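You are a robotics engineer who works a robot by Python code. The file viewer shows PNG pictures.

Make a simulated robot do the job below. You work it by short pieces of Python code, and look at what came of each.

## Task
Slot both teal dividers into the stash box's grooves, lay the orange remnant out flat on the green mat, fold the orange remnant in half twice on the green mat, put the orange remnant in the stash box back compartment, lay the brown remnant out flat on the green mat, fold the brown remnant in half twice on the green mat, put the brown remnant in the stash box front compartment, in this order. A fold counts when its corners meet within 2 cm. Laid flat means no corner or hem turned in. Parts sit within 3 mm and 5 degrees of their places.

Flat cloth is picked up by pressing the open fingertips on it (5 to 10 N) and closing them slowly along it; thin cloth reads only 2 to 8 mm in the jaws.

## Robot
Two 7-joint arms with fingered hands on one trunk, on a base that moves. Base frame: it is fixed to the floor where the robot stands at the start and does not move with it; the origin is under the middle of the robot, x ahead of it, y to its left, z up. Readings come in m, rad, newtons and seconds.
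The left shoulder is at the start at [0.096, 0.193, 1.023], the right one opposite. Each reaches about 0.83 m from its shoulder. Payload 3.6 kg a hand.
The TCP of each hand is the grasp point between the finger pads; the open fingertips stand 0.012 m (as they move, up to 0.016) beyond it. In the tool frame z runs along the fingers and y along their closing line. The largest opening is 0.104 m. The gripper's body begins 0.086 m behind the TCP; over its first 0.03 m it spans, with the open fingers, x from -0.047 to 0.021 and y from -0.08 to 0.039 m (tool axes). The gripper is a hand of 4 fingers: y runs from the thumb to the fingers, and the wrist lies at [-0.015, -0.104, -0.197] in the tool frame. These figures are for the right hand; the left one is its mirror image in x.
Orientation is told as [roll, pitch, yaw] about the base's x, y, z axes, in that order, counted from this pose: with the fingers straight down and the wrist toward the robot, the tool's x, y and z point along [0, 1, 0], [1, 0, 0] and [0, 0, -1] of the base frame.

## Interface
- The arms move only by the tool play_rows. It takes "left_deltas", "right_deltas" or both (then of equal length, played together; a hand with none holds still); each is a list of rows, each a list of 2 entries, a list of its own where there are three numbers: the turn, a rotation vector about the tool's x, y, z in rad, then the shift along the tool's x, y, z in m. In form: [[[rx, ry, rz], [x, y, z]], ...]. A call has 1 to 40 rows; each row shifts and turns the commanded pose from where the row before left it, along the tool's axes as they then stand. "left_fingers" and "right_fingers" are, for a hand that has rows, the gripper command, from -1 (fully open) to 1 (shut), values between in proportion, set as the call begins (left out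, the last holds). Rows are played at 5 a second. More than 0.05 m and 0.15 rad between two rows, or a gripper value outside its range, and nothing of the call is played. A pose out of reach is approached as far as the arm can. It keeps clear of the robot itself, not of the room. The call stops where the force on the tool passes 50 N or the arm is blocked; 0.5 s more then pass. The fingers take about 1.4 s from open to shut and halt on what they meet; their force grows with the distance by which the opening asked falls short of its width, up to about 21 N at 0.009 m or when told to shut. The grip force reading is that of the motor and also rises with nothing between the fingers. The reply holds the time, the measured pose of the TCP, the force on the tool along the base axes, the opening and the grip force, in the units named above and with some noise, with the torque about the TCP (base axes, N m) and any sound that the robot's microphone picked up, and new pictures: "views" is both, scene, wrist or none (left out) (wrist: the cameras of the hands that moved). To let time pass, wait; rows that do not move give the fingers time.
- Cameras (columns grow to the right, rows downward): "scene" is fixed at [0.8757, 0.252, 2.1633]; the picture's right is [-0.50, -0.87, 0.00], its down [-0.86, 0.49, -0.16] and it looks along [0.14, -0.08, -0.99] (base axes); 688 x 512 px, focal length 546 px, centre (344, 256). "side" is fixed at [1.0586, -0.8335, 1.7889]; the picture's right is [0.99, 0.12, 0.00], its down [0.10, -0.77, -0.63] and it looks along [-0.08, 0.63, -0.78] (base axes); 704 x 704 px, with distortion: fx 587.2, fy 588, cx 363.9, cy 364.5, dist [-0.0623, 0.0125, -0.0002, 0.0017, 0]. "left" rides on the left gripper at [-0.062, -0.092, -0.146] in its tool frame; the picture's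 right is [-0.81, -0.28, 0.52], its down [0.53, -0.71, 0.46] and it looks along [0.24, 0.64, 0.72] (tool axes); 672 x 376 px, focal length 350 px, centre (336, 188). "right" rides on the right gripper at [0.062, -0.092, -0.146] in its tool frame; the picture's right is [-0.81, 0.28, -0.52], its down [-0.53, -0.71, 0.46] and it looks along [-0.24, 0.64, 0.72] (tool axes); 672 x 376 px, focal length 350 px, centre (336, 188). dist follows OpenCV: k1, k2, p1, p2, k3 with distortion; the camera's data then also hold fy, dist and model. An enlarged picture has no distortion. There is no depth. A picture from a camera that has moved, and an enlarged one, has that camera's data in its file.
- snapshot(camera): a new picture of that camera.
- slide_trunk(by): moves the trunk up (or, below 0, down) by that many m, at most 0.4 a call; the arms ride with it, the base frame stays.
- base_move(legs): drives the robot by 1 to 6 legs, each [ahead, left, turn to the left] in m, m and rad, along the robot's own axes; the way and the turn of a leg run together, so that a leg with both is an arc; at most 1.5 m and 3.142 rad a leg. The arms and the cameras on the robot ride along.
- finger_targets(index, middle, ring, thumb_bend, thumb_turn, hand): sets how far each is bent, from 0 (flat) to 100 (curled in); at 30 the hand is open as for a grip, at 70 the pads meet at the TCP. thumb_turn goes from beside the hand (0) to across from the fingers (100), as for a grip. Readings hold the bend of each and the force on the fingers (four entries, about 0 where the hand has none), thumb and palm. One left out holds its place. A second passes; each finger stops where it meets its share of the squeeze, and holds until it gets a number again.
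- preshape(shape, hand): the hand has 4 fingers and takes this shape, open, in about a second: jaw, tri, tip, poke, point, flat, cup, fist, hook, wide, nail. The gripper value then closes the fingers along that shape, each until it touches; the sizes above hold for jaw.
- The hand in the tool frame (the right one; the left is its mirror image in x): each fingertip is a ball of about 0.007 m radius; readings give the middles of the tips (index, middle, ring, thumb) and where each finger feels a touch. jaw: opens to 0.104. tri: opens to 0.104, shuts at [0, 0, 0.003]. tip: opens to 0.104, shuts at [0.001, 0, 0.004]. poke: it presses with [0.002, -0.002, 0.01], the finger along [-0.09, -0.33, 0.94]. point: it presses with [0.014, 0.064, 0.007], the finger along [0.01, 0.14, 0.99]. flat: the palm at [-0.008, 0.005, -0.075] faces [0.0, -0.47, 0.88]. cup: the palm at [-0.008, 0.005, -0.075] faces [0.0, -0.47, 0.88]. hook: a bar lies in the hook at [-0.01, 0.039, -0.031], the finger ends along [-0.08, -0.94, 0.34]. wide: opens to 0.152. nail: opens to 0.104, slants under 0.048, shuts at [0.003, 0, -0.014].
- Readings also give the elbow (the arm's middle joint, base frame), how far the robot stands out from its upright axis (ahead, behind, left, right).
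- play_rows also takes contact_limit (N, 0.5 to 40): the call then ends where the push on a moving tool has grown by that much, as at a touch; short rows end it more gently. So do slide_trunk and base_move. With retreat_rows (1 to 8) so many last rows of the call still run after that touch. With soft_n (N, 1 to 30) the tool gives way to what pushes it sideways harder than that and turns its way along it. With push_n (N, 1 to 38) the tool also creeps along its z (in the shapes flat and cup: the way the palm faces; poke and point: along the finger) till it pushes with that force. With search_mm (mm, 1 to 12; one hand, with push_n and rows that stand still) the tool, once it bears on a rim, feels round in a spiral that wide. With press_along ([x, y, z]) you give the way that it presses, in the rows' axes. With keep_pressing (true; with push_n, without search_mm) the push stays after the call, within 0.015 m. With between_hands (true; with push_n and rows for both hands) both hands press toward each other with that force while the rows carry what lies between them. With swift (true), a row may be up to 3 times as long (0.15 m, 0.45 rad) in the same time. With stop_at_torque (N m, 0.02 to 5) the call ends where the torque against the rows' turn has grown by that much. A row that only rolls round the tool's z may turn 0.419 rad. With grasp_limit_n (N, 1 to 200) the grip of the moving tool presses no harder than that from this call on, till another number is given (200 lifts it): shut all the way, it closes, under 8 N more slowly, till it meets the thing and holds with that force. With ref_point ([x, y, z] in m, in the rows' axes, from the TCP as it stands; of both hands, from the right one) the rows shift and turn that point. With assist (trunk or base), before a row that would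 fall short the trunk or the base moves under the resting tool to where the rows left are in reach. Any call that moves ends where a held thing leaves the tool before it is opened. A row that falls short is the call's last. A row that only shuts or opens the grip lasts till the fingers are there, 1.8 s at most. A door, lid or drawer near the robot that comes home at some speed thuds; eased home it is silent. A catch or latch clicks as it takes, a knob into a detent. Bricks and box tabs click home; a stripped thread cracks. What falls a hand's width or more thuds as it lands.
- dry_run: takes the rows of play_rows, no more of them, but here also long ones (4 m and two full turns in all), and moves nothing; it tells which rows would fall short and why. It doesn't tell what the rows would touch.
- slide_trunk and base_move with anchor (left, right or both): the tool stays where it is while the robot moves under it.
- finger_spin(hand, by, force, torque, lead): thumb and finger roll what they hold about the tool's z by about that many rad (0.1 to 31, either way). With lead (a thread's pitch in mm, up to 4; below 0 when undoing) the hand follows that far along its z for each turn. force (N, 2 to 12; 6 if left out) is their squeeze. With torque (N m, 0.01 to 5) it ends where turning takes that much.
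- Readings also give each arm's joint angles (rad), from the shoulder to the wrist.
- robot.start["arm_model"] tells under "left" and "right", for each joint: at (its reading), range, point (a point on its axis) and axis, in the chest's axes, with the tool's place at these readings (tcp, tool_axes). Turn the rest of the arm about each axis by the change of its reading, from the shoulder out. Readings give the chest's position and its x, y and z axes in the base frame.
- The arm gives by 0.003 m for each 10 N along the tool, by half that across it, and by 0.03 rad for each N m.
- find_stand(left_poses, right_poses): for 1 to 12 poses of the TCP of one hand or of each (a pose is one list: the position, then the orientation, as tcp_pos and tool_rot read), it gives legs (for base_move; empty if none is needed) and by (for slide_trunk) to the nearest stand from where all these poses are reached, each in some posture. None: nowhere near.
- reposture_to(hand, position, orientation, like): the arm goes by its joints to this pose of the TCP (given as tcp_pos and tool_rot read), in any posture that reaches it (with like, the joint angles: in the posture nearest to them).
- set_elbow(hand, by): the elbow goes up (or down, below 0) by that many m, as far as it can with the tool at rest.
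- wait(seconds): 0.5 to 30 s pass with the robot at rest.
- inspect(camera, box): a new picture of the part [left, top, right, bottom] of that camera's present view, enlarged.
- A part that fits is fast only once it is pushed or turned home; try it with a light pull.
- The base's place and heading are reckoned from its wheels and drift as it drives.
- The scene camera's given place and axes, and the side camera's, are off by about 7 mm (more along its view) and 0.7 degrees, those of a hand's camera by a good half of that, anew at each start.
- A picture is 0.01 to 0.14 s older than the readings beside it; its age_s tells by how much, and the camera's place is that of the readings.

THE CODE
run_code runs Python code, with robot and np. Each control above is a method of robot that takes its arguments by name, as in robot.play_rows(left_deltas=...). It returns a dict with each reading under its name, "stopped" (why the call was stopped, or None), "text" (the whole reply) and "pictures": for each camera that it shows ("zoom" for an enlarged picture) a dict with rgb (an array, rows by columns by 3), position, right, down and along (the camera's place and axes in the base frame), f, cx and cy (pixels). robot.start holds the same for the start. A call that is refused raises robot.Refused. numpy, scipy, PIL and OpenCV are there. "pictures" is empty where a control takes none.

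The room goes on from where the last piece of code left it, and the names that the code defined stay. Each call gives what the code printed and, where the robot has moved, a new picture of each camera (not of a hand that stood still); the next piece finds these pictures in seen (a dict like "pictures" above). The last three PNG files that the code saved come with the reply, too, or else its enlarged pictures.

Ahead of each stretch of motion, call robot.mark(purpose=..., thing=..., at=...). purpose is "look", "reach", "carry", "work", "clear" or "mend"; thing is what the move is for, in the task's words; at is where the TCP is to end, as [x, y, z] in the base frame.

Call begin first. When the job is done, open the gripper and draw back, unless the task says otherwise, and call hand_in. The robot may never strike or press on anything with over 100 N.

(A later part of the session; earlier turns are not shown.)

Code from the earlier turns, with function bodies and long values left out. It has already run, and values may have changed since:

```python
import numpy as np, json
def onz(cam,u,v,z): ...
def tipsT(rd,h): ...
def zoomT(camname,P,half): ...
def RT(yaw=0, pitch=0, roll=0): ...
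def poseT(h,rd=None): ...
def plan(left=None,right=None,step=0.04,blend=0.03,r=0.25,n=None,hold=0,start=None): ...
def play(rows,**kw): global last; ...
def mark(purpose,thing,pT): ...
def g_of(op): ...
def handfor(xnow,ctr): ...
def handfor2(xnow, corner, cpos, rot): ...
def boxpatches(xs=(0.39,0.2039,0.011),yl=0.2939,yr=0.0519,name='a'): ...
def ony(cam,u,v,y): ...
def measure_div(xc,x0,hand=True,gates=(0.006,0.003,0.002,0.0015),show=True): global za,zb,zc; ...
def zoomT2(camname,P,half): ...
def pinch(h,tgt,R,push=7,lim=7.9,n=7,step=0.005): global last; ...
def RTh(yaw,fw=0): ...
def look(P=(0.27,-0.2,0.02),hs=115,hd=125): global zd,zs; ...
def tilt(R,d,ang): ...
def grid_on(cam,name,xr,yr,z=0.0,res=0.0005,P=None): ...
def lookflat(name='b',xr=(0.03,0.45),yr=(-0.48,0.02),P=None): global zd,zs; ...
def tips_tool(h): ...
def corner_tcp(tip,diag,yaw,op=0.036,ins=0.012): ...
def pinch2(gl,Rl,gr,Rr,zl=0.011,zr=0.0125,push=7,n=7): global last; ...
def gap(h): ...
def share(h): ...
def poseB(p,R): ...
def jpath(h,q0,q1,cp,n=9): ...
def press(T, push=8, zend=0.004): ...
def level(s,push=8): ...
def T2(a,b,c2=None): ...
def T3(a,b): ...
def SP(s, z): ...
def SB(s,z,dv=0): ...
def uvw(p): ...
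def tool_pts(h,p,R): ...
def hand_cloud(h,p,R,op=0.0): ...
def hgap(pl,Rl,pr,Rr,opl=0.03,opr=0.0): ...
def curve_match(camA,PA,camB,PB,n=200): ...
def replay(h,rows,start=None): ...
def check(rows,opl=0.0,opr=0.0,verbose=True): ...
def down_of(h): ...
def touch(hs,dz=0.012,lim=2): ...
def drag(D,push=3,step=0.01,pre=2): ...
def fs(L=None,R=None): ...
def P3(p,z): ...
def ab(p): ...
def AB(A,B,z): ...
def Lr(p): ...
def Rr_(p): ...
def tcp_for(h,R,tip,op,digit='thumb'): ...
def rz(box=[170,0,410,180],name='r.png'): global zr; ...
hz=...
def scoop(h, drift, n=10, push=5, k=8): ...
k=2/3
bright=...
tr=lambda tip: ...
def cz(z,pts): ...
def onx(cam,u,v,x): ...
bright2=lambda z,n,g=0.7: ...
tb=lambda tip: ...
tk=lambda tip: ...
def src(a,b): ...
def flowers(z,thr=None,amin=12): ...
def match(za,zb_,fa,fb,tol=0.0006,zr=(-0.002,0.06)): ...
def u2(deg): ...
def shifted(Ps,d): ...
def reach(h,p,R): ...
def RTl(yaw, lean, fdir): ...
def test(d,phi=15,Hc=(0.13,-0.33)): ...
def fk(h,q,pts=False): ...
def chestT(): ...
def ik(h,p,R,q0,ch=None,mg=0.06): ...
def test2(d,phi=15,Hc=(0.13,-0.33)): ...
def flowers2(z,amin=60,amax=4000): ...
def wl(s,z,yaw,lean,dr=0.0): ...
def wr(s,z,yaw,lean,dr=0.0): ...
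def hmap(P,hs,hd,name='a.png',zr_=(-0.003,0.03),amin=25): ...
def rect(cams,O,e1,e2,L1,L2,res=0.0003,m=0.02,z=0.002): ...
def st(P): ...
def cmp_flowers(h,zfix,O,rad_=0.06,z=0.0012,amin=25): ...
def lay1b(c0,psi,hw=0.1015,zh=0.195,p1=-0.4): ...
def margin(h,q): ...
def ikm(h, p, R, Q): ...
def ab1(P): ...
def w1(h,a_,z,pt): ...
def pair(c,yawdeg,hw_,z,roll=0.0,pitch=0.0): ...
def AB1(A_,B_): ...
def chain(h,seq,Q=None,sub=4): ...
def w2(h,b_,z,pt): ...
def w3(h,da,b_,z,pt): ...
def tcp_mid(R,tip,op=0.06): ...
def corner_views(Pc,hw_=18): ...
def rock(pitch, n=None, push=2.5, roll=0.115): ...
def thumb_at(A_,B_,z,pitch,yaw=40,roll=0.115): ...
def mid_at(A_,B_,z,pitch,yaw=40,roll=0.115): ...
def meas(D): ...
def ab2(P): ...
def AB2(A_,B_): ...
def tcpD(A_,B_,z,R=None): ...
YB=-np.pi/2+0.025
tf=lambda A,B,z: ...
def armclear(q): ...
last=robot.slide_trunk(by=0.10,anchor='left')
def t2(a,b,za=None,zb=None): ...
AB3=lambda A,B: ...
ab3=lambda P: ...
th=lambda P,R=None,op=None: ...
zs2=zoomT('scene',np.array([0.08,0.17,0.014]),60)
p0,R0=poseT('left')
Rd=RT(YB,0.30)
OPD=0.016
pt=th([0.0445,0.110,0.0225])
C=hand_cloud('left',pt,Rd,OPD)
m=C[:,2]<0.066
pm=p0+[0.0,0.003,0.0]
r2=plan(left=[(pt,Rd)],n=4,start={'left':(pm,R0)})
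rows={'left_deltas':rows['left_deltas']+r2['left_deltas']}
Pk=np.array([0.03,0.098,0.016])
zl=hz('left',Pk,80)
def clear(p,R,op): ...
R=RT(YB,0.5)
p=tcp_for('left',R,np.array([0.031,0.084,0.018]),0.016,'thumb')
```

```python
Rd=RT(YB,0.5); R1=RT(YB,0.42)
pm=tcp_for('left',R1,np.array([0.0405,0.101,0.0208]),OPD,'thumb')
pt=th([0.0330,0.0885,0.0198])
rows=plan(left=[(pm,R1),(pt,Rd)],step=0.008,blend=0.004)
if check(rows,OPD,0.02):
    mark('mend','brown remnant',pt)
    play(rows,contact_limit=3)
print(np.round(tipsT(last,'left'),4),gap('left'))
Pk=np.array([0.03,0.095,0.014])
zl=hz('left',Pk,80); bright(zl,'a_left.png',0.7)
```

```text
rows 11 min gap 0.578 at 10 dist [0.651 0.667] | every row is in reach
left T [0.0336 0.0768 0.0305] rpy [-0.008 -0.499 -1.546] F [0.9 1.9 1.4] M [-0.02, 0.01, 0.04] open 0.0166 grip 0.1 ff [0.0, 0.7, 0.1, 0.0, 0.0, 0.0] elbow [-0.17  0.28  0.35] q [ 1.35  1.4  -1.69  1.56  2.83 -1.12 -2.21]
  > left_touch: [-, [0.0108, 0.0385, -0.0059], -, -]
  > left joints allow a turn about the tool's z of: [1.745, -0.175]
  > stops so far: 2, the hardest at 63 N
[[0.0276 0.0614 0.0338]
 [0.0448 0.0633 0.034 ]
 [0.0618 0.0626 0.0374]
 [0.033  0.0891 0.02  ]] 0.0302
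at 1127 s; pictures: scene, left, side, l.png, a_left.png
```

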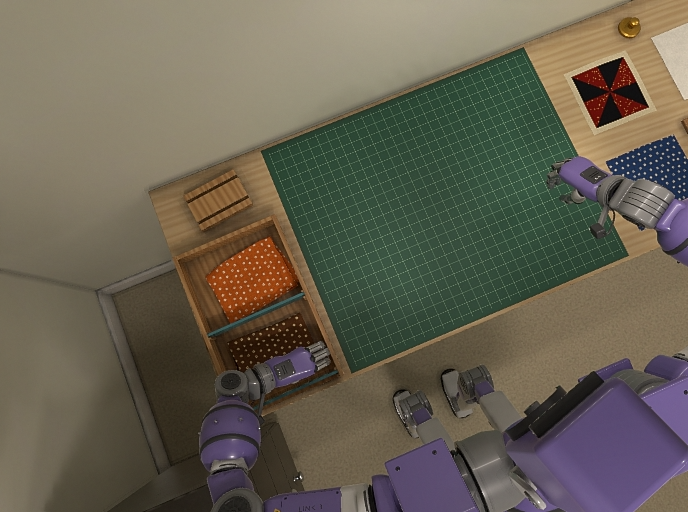

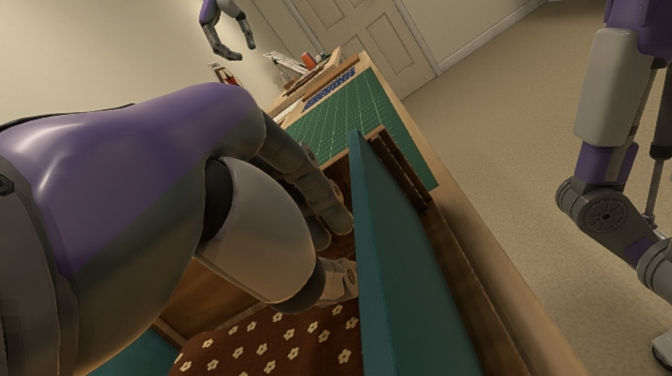

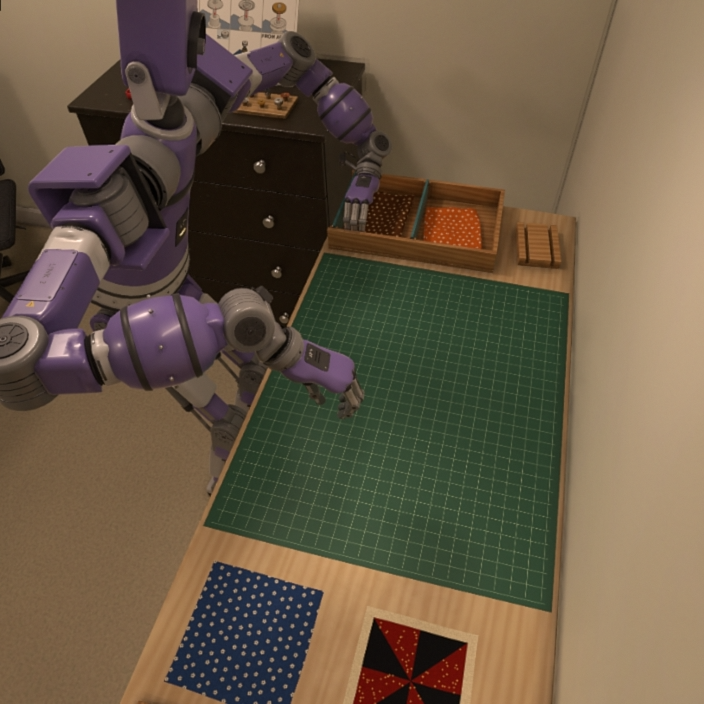

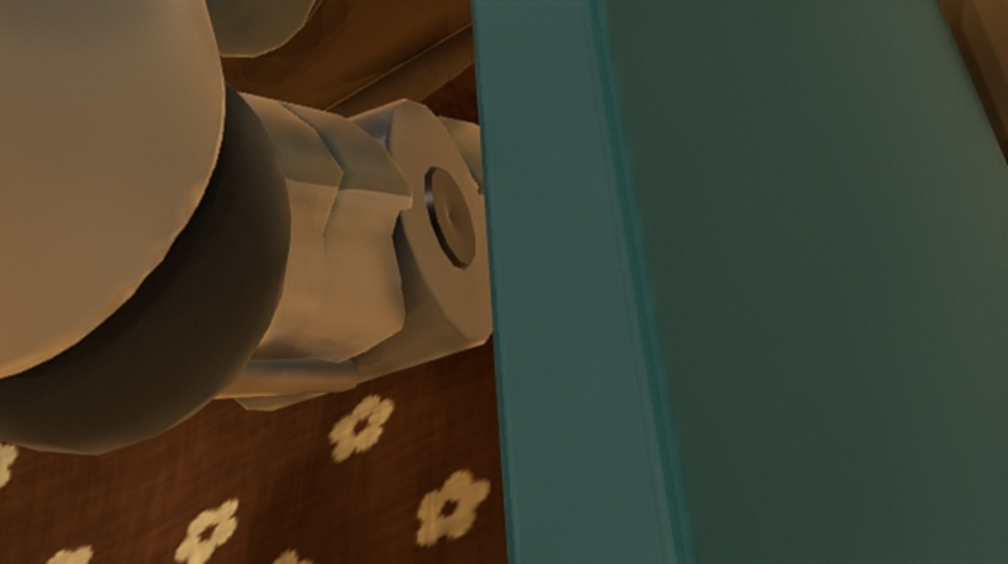

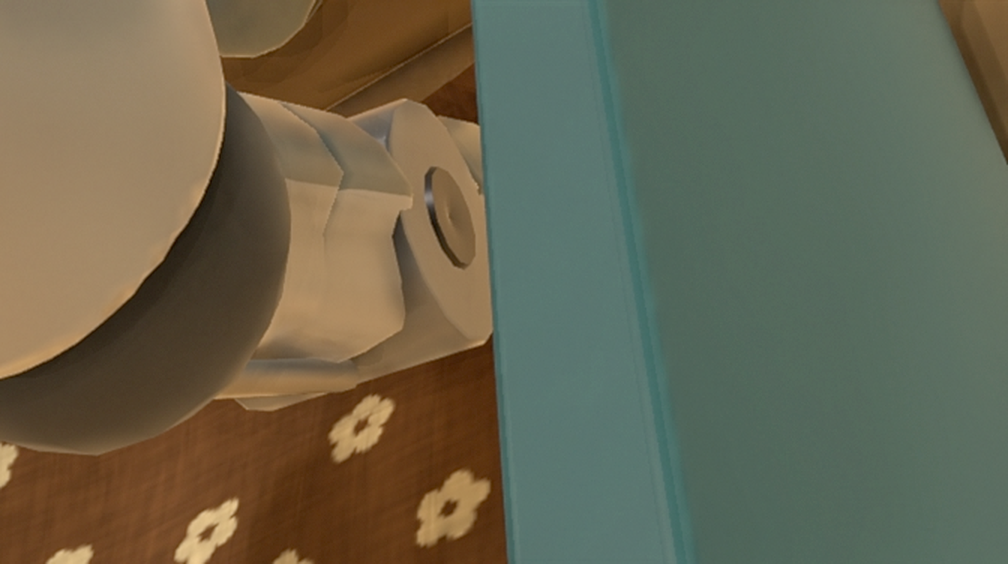

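```python
zs3=zoomT('scene',np.array([0.08,0.17,0.014]),60); bright2(zs3,'a_scene.png',0.8)
print(np.round(onz(zs2,85/1.5,245/1.5,0.012),4))
```

```text
[0.163  0.2673 0.012 ]
at 1127 s; pictures: a_scene.png
```

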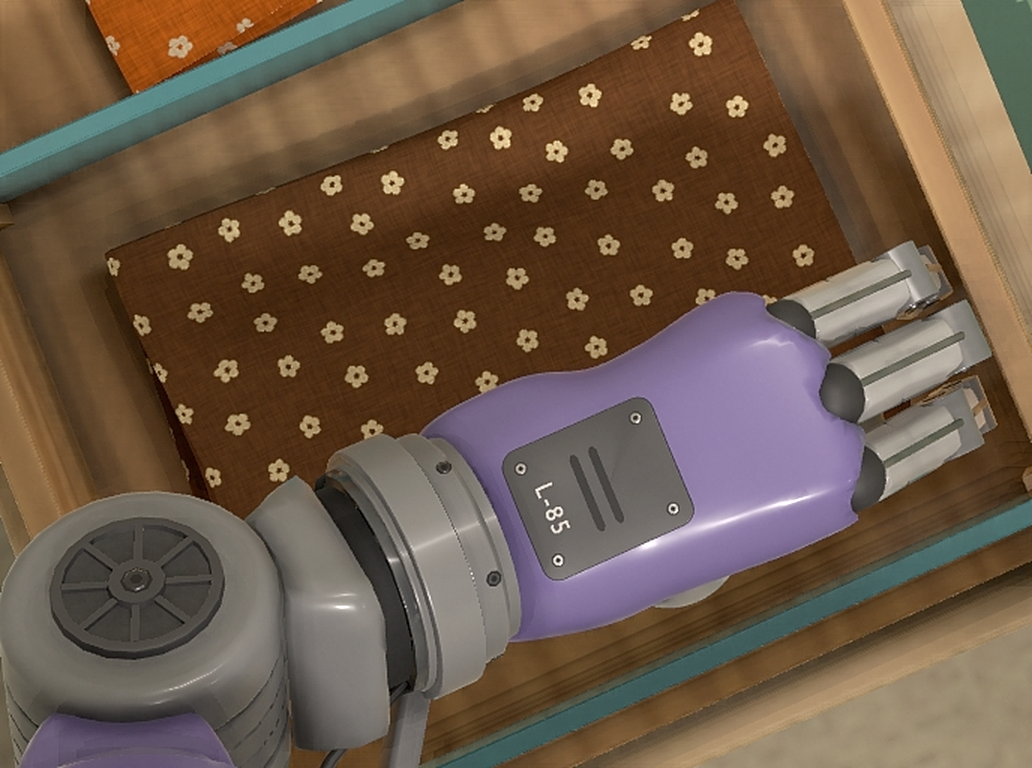

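```python
p0,R0=poseT('left')
pt=p0+[0.010,0.012,0]
mark('mend','brown remnant',pt)
play(plan(left=[(p0+[0,0.002,-0.004],R0)],step=0.004,r=0),contact_limit=2.5)
print(np.round(tipsT(last,'left'),4))
drag({'left':(0.010,0.010)},push=3,step=0.005,pre=1)
print(np.round(tipsT(last,'left'),4))
zs3=zoomT('scene',np.array([0.08,0.17,0.014]),60); bright2(zs3,'a_scene.png',0.8)
```

```text
STOPPED: stopped in row 2 (left hand): the force on the tool changed by as much as was asked; the commanded pose now lies on the row's line, as far along as the tool got
left T [0.0323 0.0783 0.0277] rpy [-0.008 -0.499 -1.546] F [-0.4 -0.3  0.3] M [0.02, -0.01, -0.02] open 0.0193 grip 0.1 ff [0.0, 0.2, 0.0, 0.1, 0.1, 0.0] elbow [-0.17  0.28  0.35] q [ 1.34  1.39 -1.69  1.55  2.83 -1.13 -2.22]
  > left joints allow a turn about the tool's z of: [1.745, -0.175]
  > stops so far: 2, the hardest at 63 N
  > stopped in row 2 (left hand): the force on the tool changed by as much as was asked; the commanded pose now lies on the row's line, as far along as the tool got
[[0.0263 0.0629 0.031 ]
 [0.0435 0.0638 0.0325]
 [0.0605 0.0641 0.0346]
 [0.0318 0.0905 0.0184]]
left T [0.0433 0.0872 0.0284] rpy [-0.01  -0.501 -1.546] F [-0.3 -0.4  3.2] M [0.01, 0.07, 0.04] open 0.0163 grip 0.0 ff [0.0, 0.0, 0.0, 0.0, 0.0, 0.1] elbow [-0.16  0.28  0.34] q [ 1.34  1.37 -1.68  1.49  2.84 -1.17 -2.21]
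  > left joints allow a turn about the tool's z of: [1.571, -0.175]
  > stops so far: 2, the hardest at 63 N
[[0.0373 0.0718 0.0318]
 [0.0546 0.072  0.0321]
 [0.0714 0.0729 0.0353]
 [0.0417 0.0988 0.0187]]
at 1130 s; pictures: scene, left, side, a_scene.png
```

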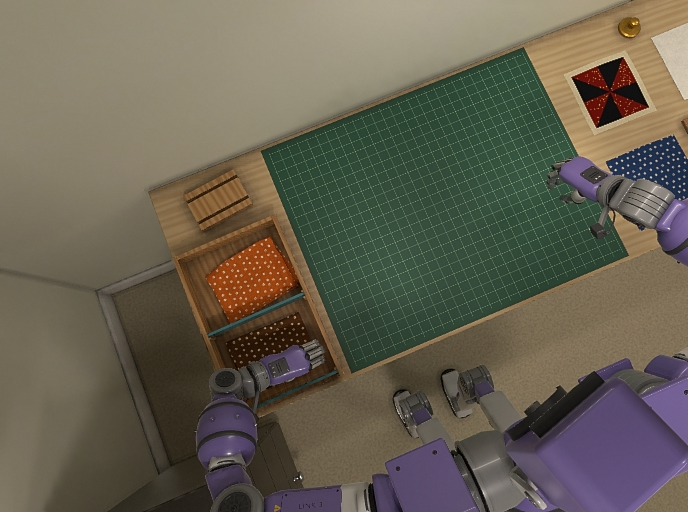

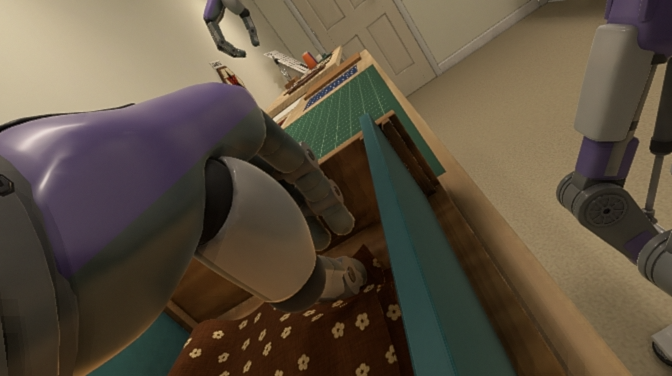

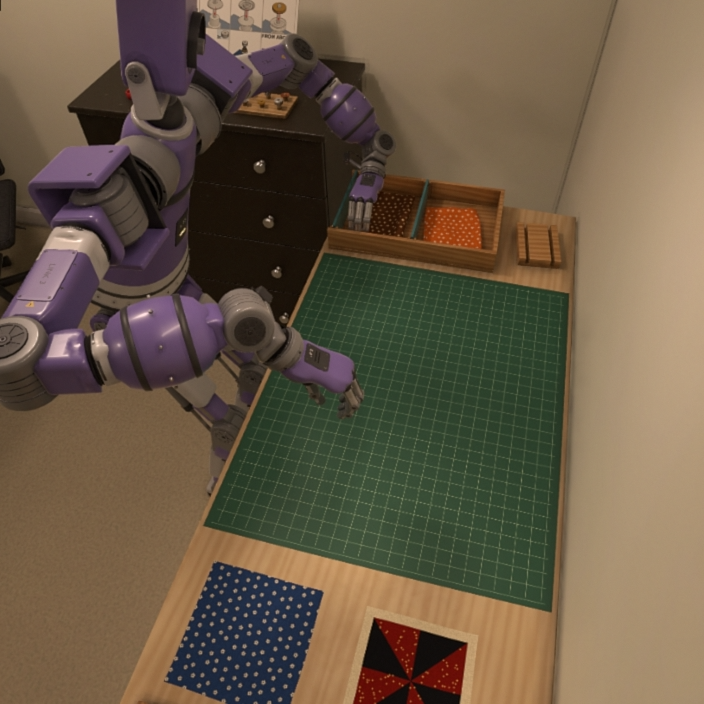

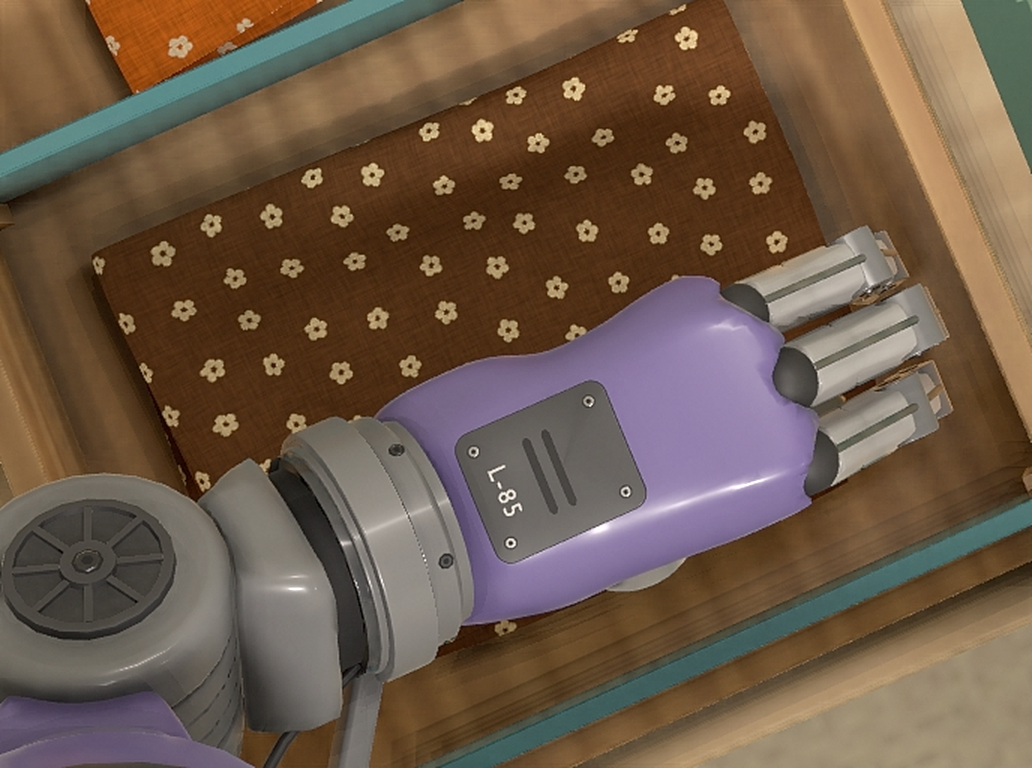

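```python
Pk=np.array([0.04,0.105,0.014])
zl=hz('left',Pk,110); bright(zl,'a_left.png',0.6)
```

```text
at 1130 s; pictures: l.png, a_left.png
```

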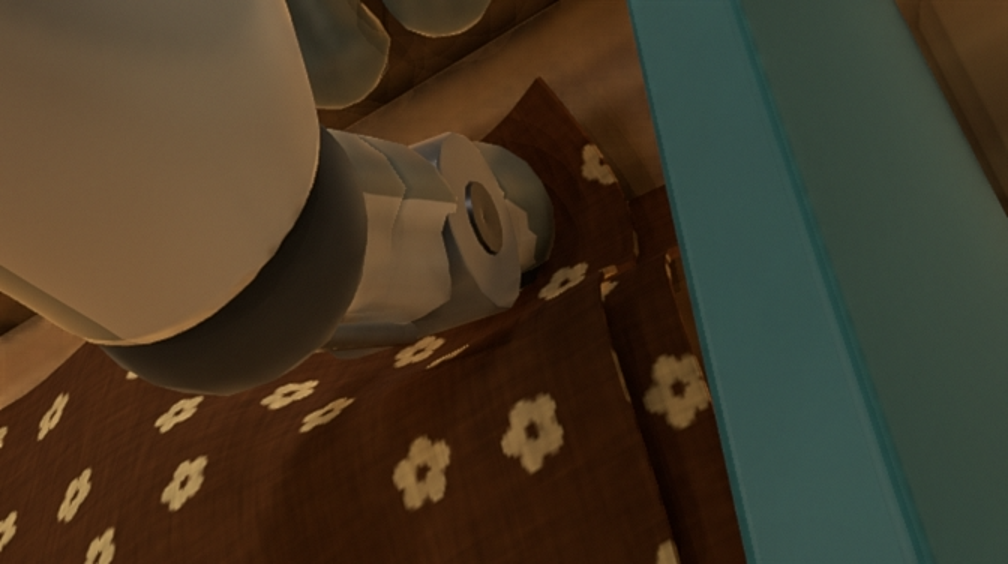

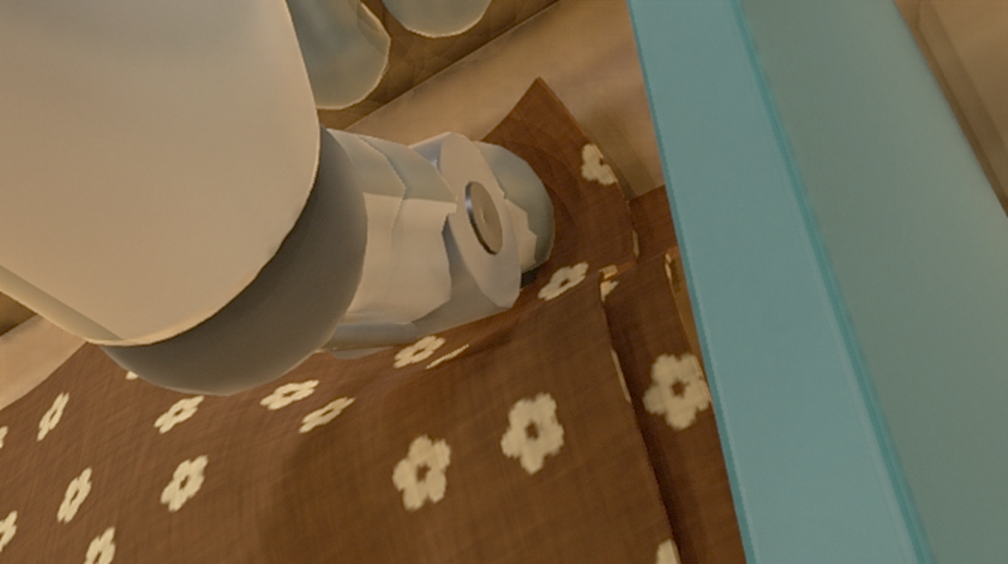

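```python
p0,R0=poseT('left')
Rh=RT(YB,0.12); ph=np.array([0.058,0.150,0.070])
rows=plan(left=[(p0+[0,0,0.016],R0),(np.array([0.05,0.115,0.06]),RT(YB,0.3)),(ph,Rh)],step=0.02,blend=0.012)
if check(rows,OPD,0.02):
    mark('clear','brown remnant',ph)
    play(rows,contact_limit=None) if False else play(rows)
Pk=np.array([0.032,0.092,0.014])
zs2=zoomT('scene',Pk,18); bright2(zs2,'a_scene.png',0.7)
zl=hz('left',Pk,60); bright(zl,'a_left.png',0.7)
```

```text
rows 9 min gap 0.584 at 1 dist [0.658 0.709] | every row is in reach
left T [0.0572 0.15   0.0696] rpy [ 0.012 -0.121 -1.545] F [0.1 0.2 0.3] M [-0.04, 0.04, -0.01] open 0.0176 grip 0.2 ff [0.1, 0.0, 0.0, 0.1, 0.1, 0.0] elbow [-0.19  0.29  0.38] q [ 1.51  1.52 -1.57  1.66  2.36 -1.12 -1.79]
  > left joints allow a turn about the tool's z of: [2.094, -1.047]
  > stops so far: 2, the hardest at 63 N
at 1132 s; pictures: scene, left, side, a_scene.png, l.png, a_left.png
```

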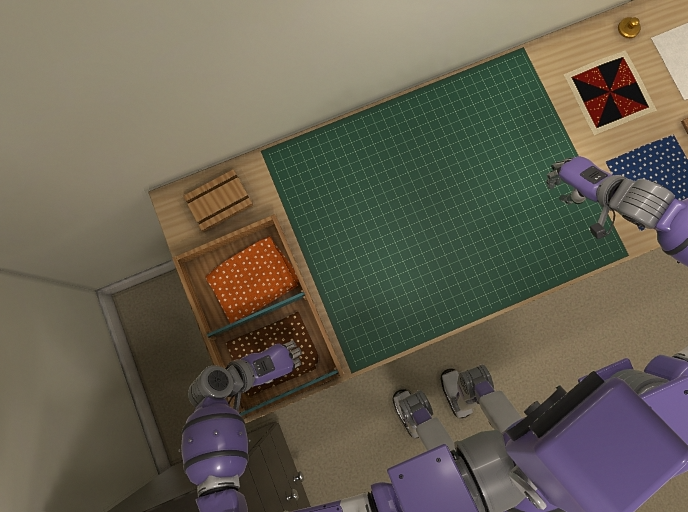

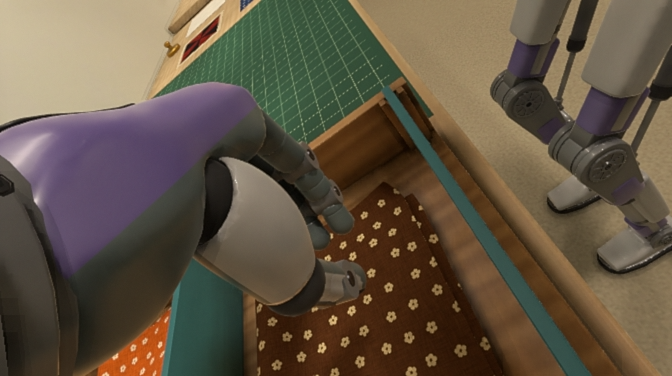

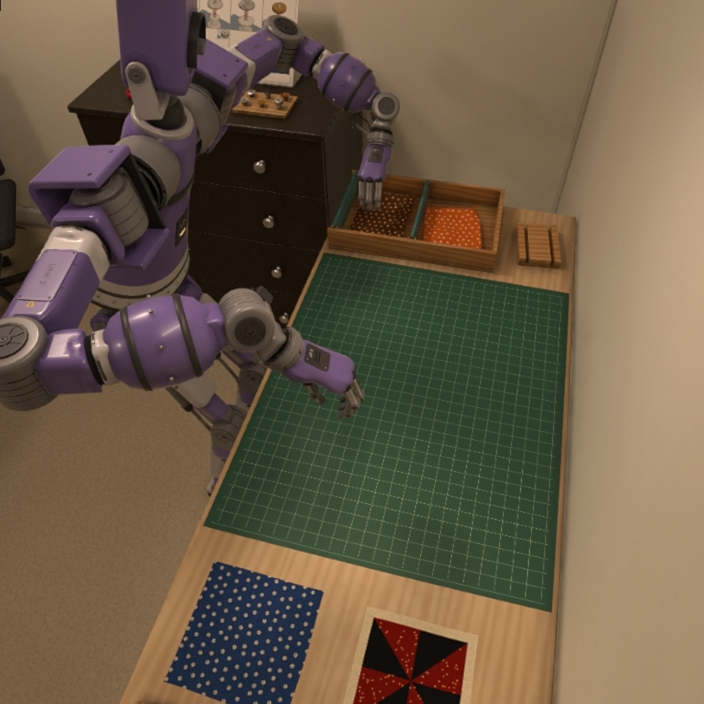

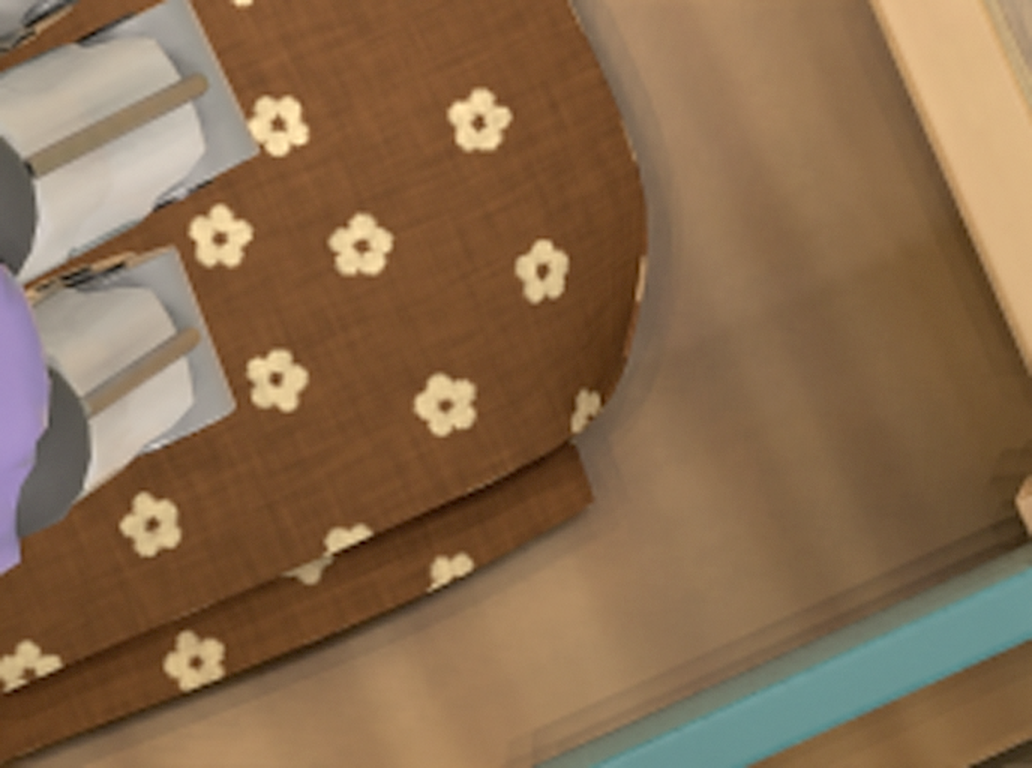

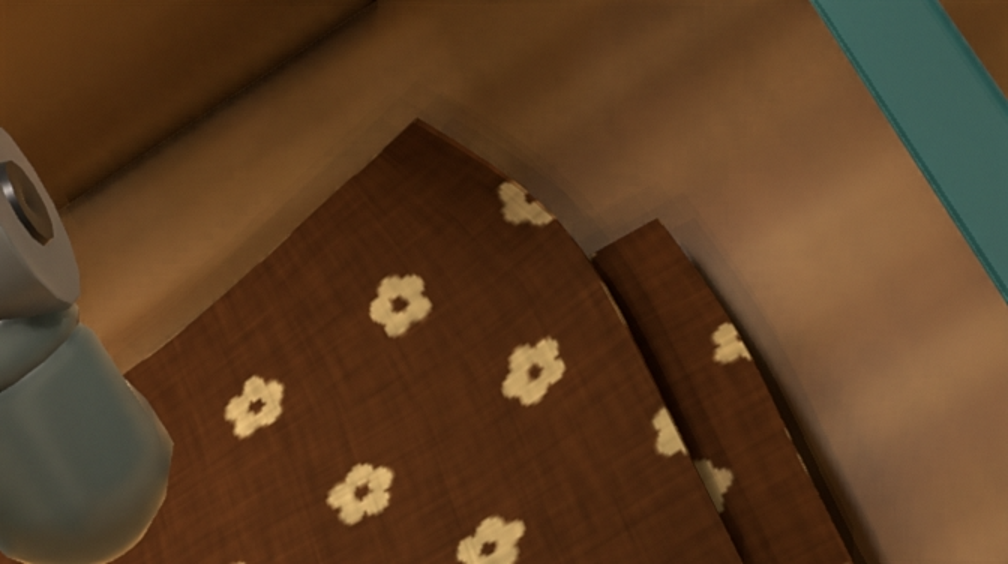

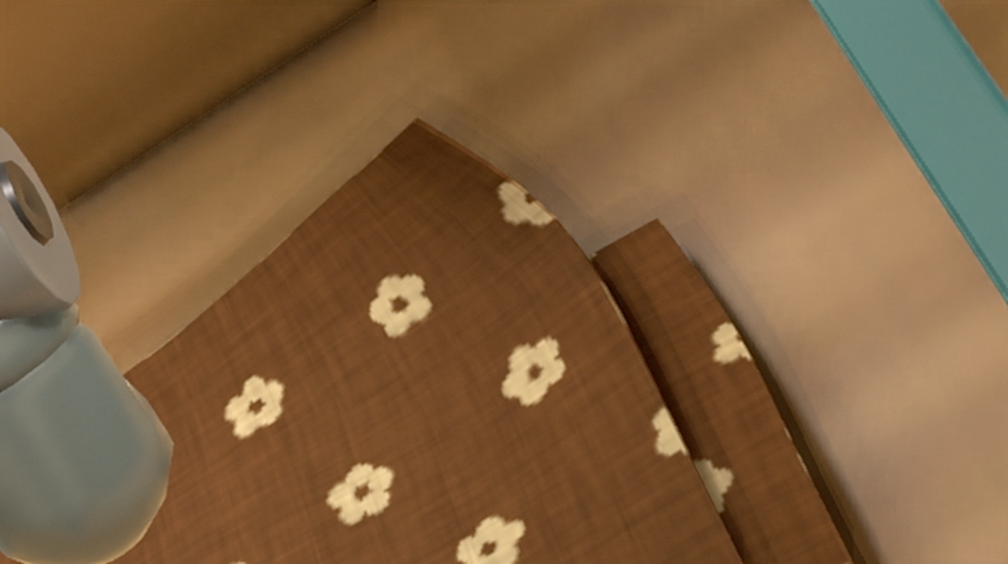

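```python
o=meas({'D':[(zs2,625,358),(zl,417,120)],'W':[(zs2,594,497),(zl,658,218)],'fh':[(zs2,587,410),(zl,524,203)],'f1':[(zs2,542,270),(zl,400,304)],'f2':[(zs2,446,404),(zl,533,371)],'fW':[(zs2,450,571),(zl,729,342)]})
zs4=zoomT('scene',np.array([0.034,0.085,0.02]),8); bright2(zs4,'a_scene.png',0.6)
```

```text
D [-0.2352  0.0562  0.0255] [0.0011, 0.0011]
W [-0.2495  0.0529  0.0091] [0.0014, 0.0014]
fh [-0.2419  0.0574  0.0161] [0.0012, 0.0012]
f1 [-0.2321  0.0677  0.0124] [0.0012, 0.0012]
f2 [-0.2479  0.0701  0.0119] [0.0011, 0.0011]
fW [-0.2622  0.0623  0.0098] [0.0011, 0.0011]
{'W-D': 0.022, 'fh-D': 0.0115, 'fh-W': 0.0113, 'f1-D': 0.0177, 'f1-W': 0.0231, 'f1-fh': 0.0148, 'f2-D': 0.0232, 'f2-W': 0.0175, 'f2-fh': 0.0147, 'f2-f1': 0.016, 'fW-D': 0.0318, 'fW-W': 0.0158, 'fW-fh': 0.0219, 'fW-f1': 0.0307, 'fW-f2': 0.0164}
at 1132 s; pictures: a_scene.png
```

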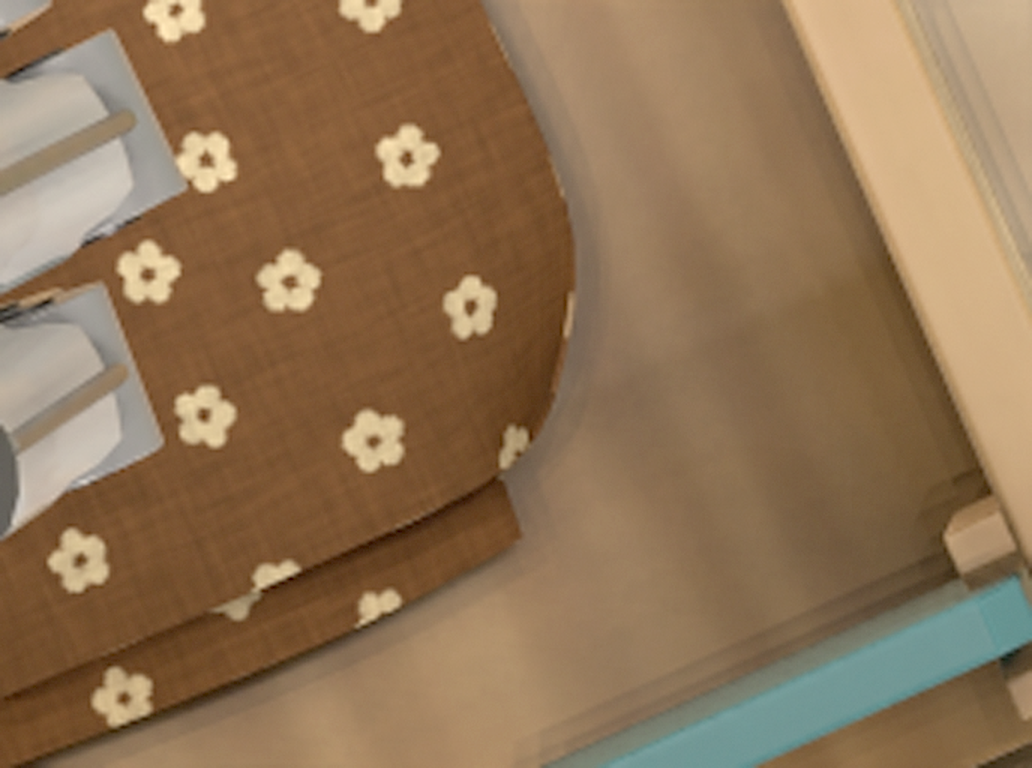

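```python
for n_,v in o.items(): print(n_,np.round(v,4))
zs3=zoomT('scene',np.array([0.09,0.17,0.014]),62); bright2(zs3,'a_scene.png',0.7)
```

```text
D [0.0319 0.0813 0.0255]
W [0.0201 0.0902 0.0091]
fh [0.0284 0.0872 0.0161]
f1 [0.0427 0.0863 0.0124]
f2 [0.0343 0.1    0.0119]
fW [0.0192 0.1059 0.0098]
at 1132 s; pictures: a_scene.png
```

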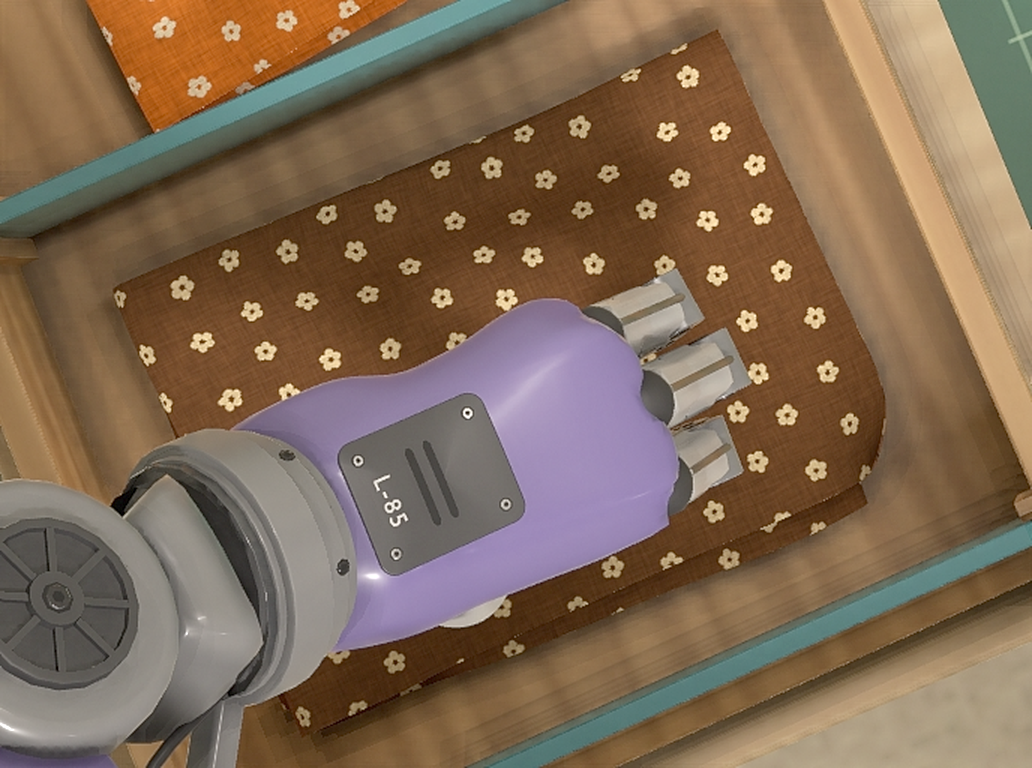

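```python
for nm,(u,v,z) in dict(ceh=(275,700,0.010),ceh2=(303,736,0.012),cef=(114,288,0.014),fo=(718,31,0.014)).items(): print(nm,np.round(onz(zs3,u/1.5,v/1.5,z),4))
for nm,(u,v) in dict(g1=(945,530),g2=(965,585),g3=(990,495)).items(): print(nm,np.round(onz(zs4,u/1.5,v/1.5,0.06),4))
Rd=RT(YB,0.3); pt=np.array([0.085,0.160,0.030])
rows=plan(left=[(pt,Rd)],step=0.012,hold=0)
print(clear(pt+[0.01,0.012,-0.008],Rd,0.0))
R=RT(YB,0.5); p=np.array([0.036,0.087,0.020]); print(clear(p,R,0.0))
check(plan(left=[(pt,Rd),(p,R)],step=0.02),0.0,0.02)
```

```text
ceh [0.035  0.2653 0.01  ]
ceh2 [0.0228 0.2612 0.012 ]
cef [0.1596 0.266  0.014 ]
fo [0.1613 0.0798 0.014 ]
g1 [0.0074 0.05   0.06  ]
g2 [0.0019 0.0502 0.06  ]
g3 [0.0088 0.0448 0.06  ]
[0.1407 0.0772 0.2333 0.015 ]
[0.0634 0.0182 0.1805 0.0107]
rows 10 min gap 0.597 at 9 dist [0.664 0.717] | every row is in reach
at 1132 s; pictures: scene, side
```

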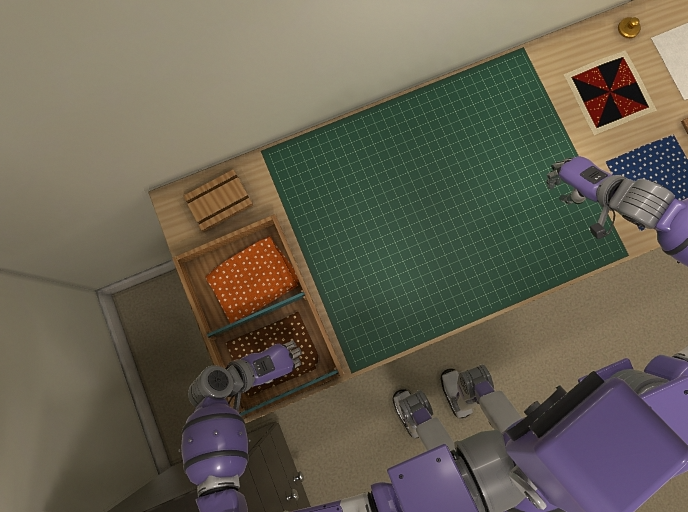

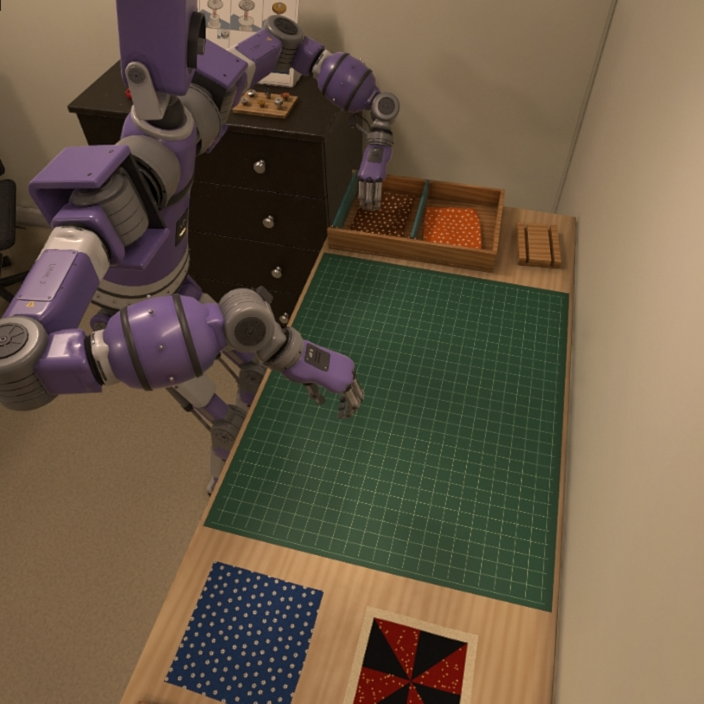

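```python
Rd=RT(YB,0.3); pt=np.array([0.085,0.160,0.031])
rows=plan(left=[(pt,Rd)],step=0.012)
mark('mend','brown remnant',pt+[0.011,0.015,-0.008])
play(rows,left_fingers=1.0,grasp_limit_n=8)
if not last['stopped']:
    touch(['left'],0.014,2)
    print(np.round(tipsT(last,'left'),4))
    drag({'left':(0.011,0.015)},push=2,step=0.006,pre=1)
print(np.round(tipsT(last,'left'),4))
zs3=zoomT('scene',np.array([0.09,0.17,0.014]),62); bright2(zs3,'a_scene.png',0.7)
Pk=np.array([0.043,0.105,0.014])
zl=hz('left',Pk,70); bright(zl,'a_left.png',0.7)
```

```text
left T [0.0845 0.1618 0.0305] rpy [-0.005 -0.297 -1.541] F [-0.   0.9 -0.2] M [0.04, 0.0, -0.04] open 0.0002 grip 7.7 ff [0.0, 0.1, 0.1, 0.0, 0.1, 0.1] elbow [-0.14  0.27  0.34] q [ 1.4   1.32 -1.57  1.26  2.61 -1.28 -2.07]
  > left joints allow a turn about the tool's z of: [1.571, -1.222]
  > stops so far: 2, the hardest at 63 N
STOPPED: stopped in row 3 (left hand): the force on the tool changed by as much as was asked; the commanded pose now lies on the row's line, as far along as the tool got
left T [0.086  0.1602 0.0246] rpy [-0.006 -0.295 -1.54 ] F [-0.2 -0.1  1.6] M [0.0, 0.01, -0.01] open 0.0002 grip 7.8 ff [0.0, 0.0, 0.0, 0.0, 0.1, 0.2] elbow [-0.14  0.27  0.34] q [ 1.38  1.31 -1.57  1.25  2.62 -1.27 -2.08]
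  > left joints allow a turn about the tool's z of: [1.571, -1.222]
  > stops so far: 2, the hardest at 63 N
  > stopped in row 3 (left hand): the force on the tool changed by as much as was asked; the commanded pose now lies on the row's line, as far along as the tool got
[[0.0801 0.1539 0.0219]
 [0.0971 0.1587 0.0203]
 [0.114  0.161  0.0231]
 [0.086  0.1632 0.0217]]
left T [0.0962 0.1751 0.0217] rpy [-0.007 -0.297 -1.54 ] F [-0.5 -0.7  2.8] M [0.02, -0.02, 0.01] open 0.0002 grip 7.8 ff [0.0, 0.0, 0.0, 0.0, 0.1, 0.0] elbow [-0.13  0.26  0.33] q [ 1.39  1.26 -1.56  1.13  2.62 -1.34 -2.1 ]
  > left joints allow a turn about the tool's z of: [1.396, -1.222]
  > stops so far: 2, the hardest at 63 N
[[0.0903 0.1688 0.019 ]
 [0.1073 0.1737 0.0174]
 [0.1242 0.176  0.0202]
 [0.0962 0.1773 0.0193]]
at 1139 s; pictures: scene, left, side, a_scene.png, l.png, a_left.png
```

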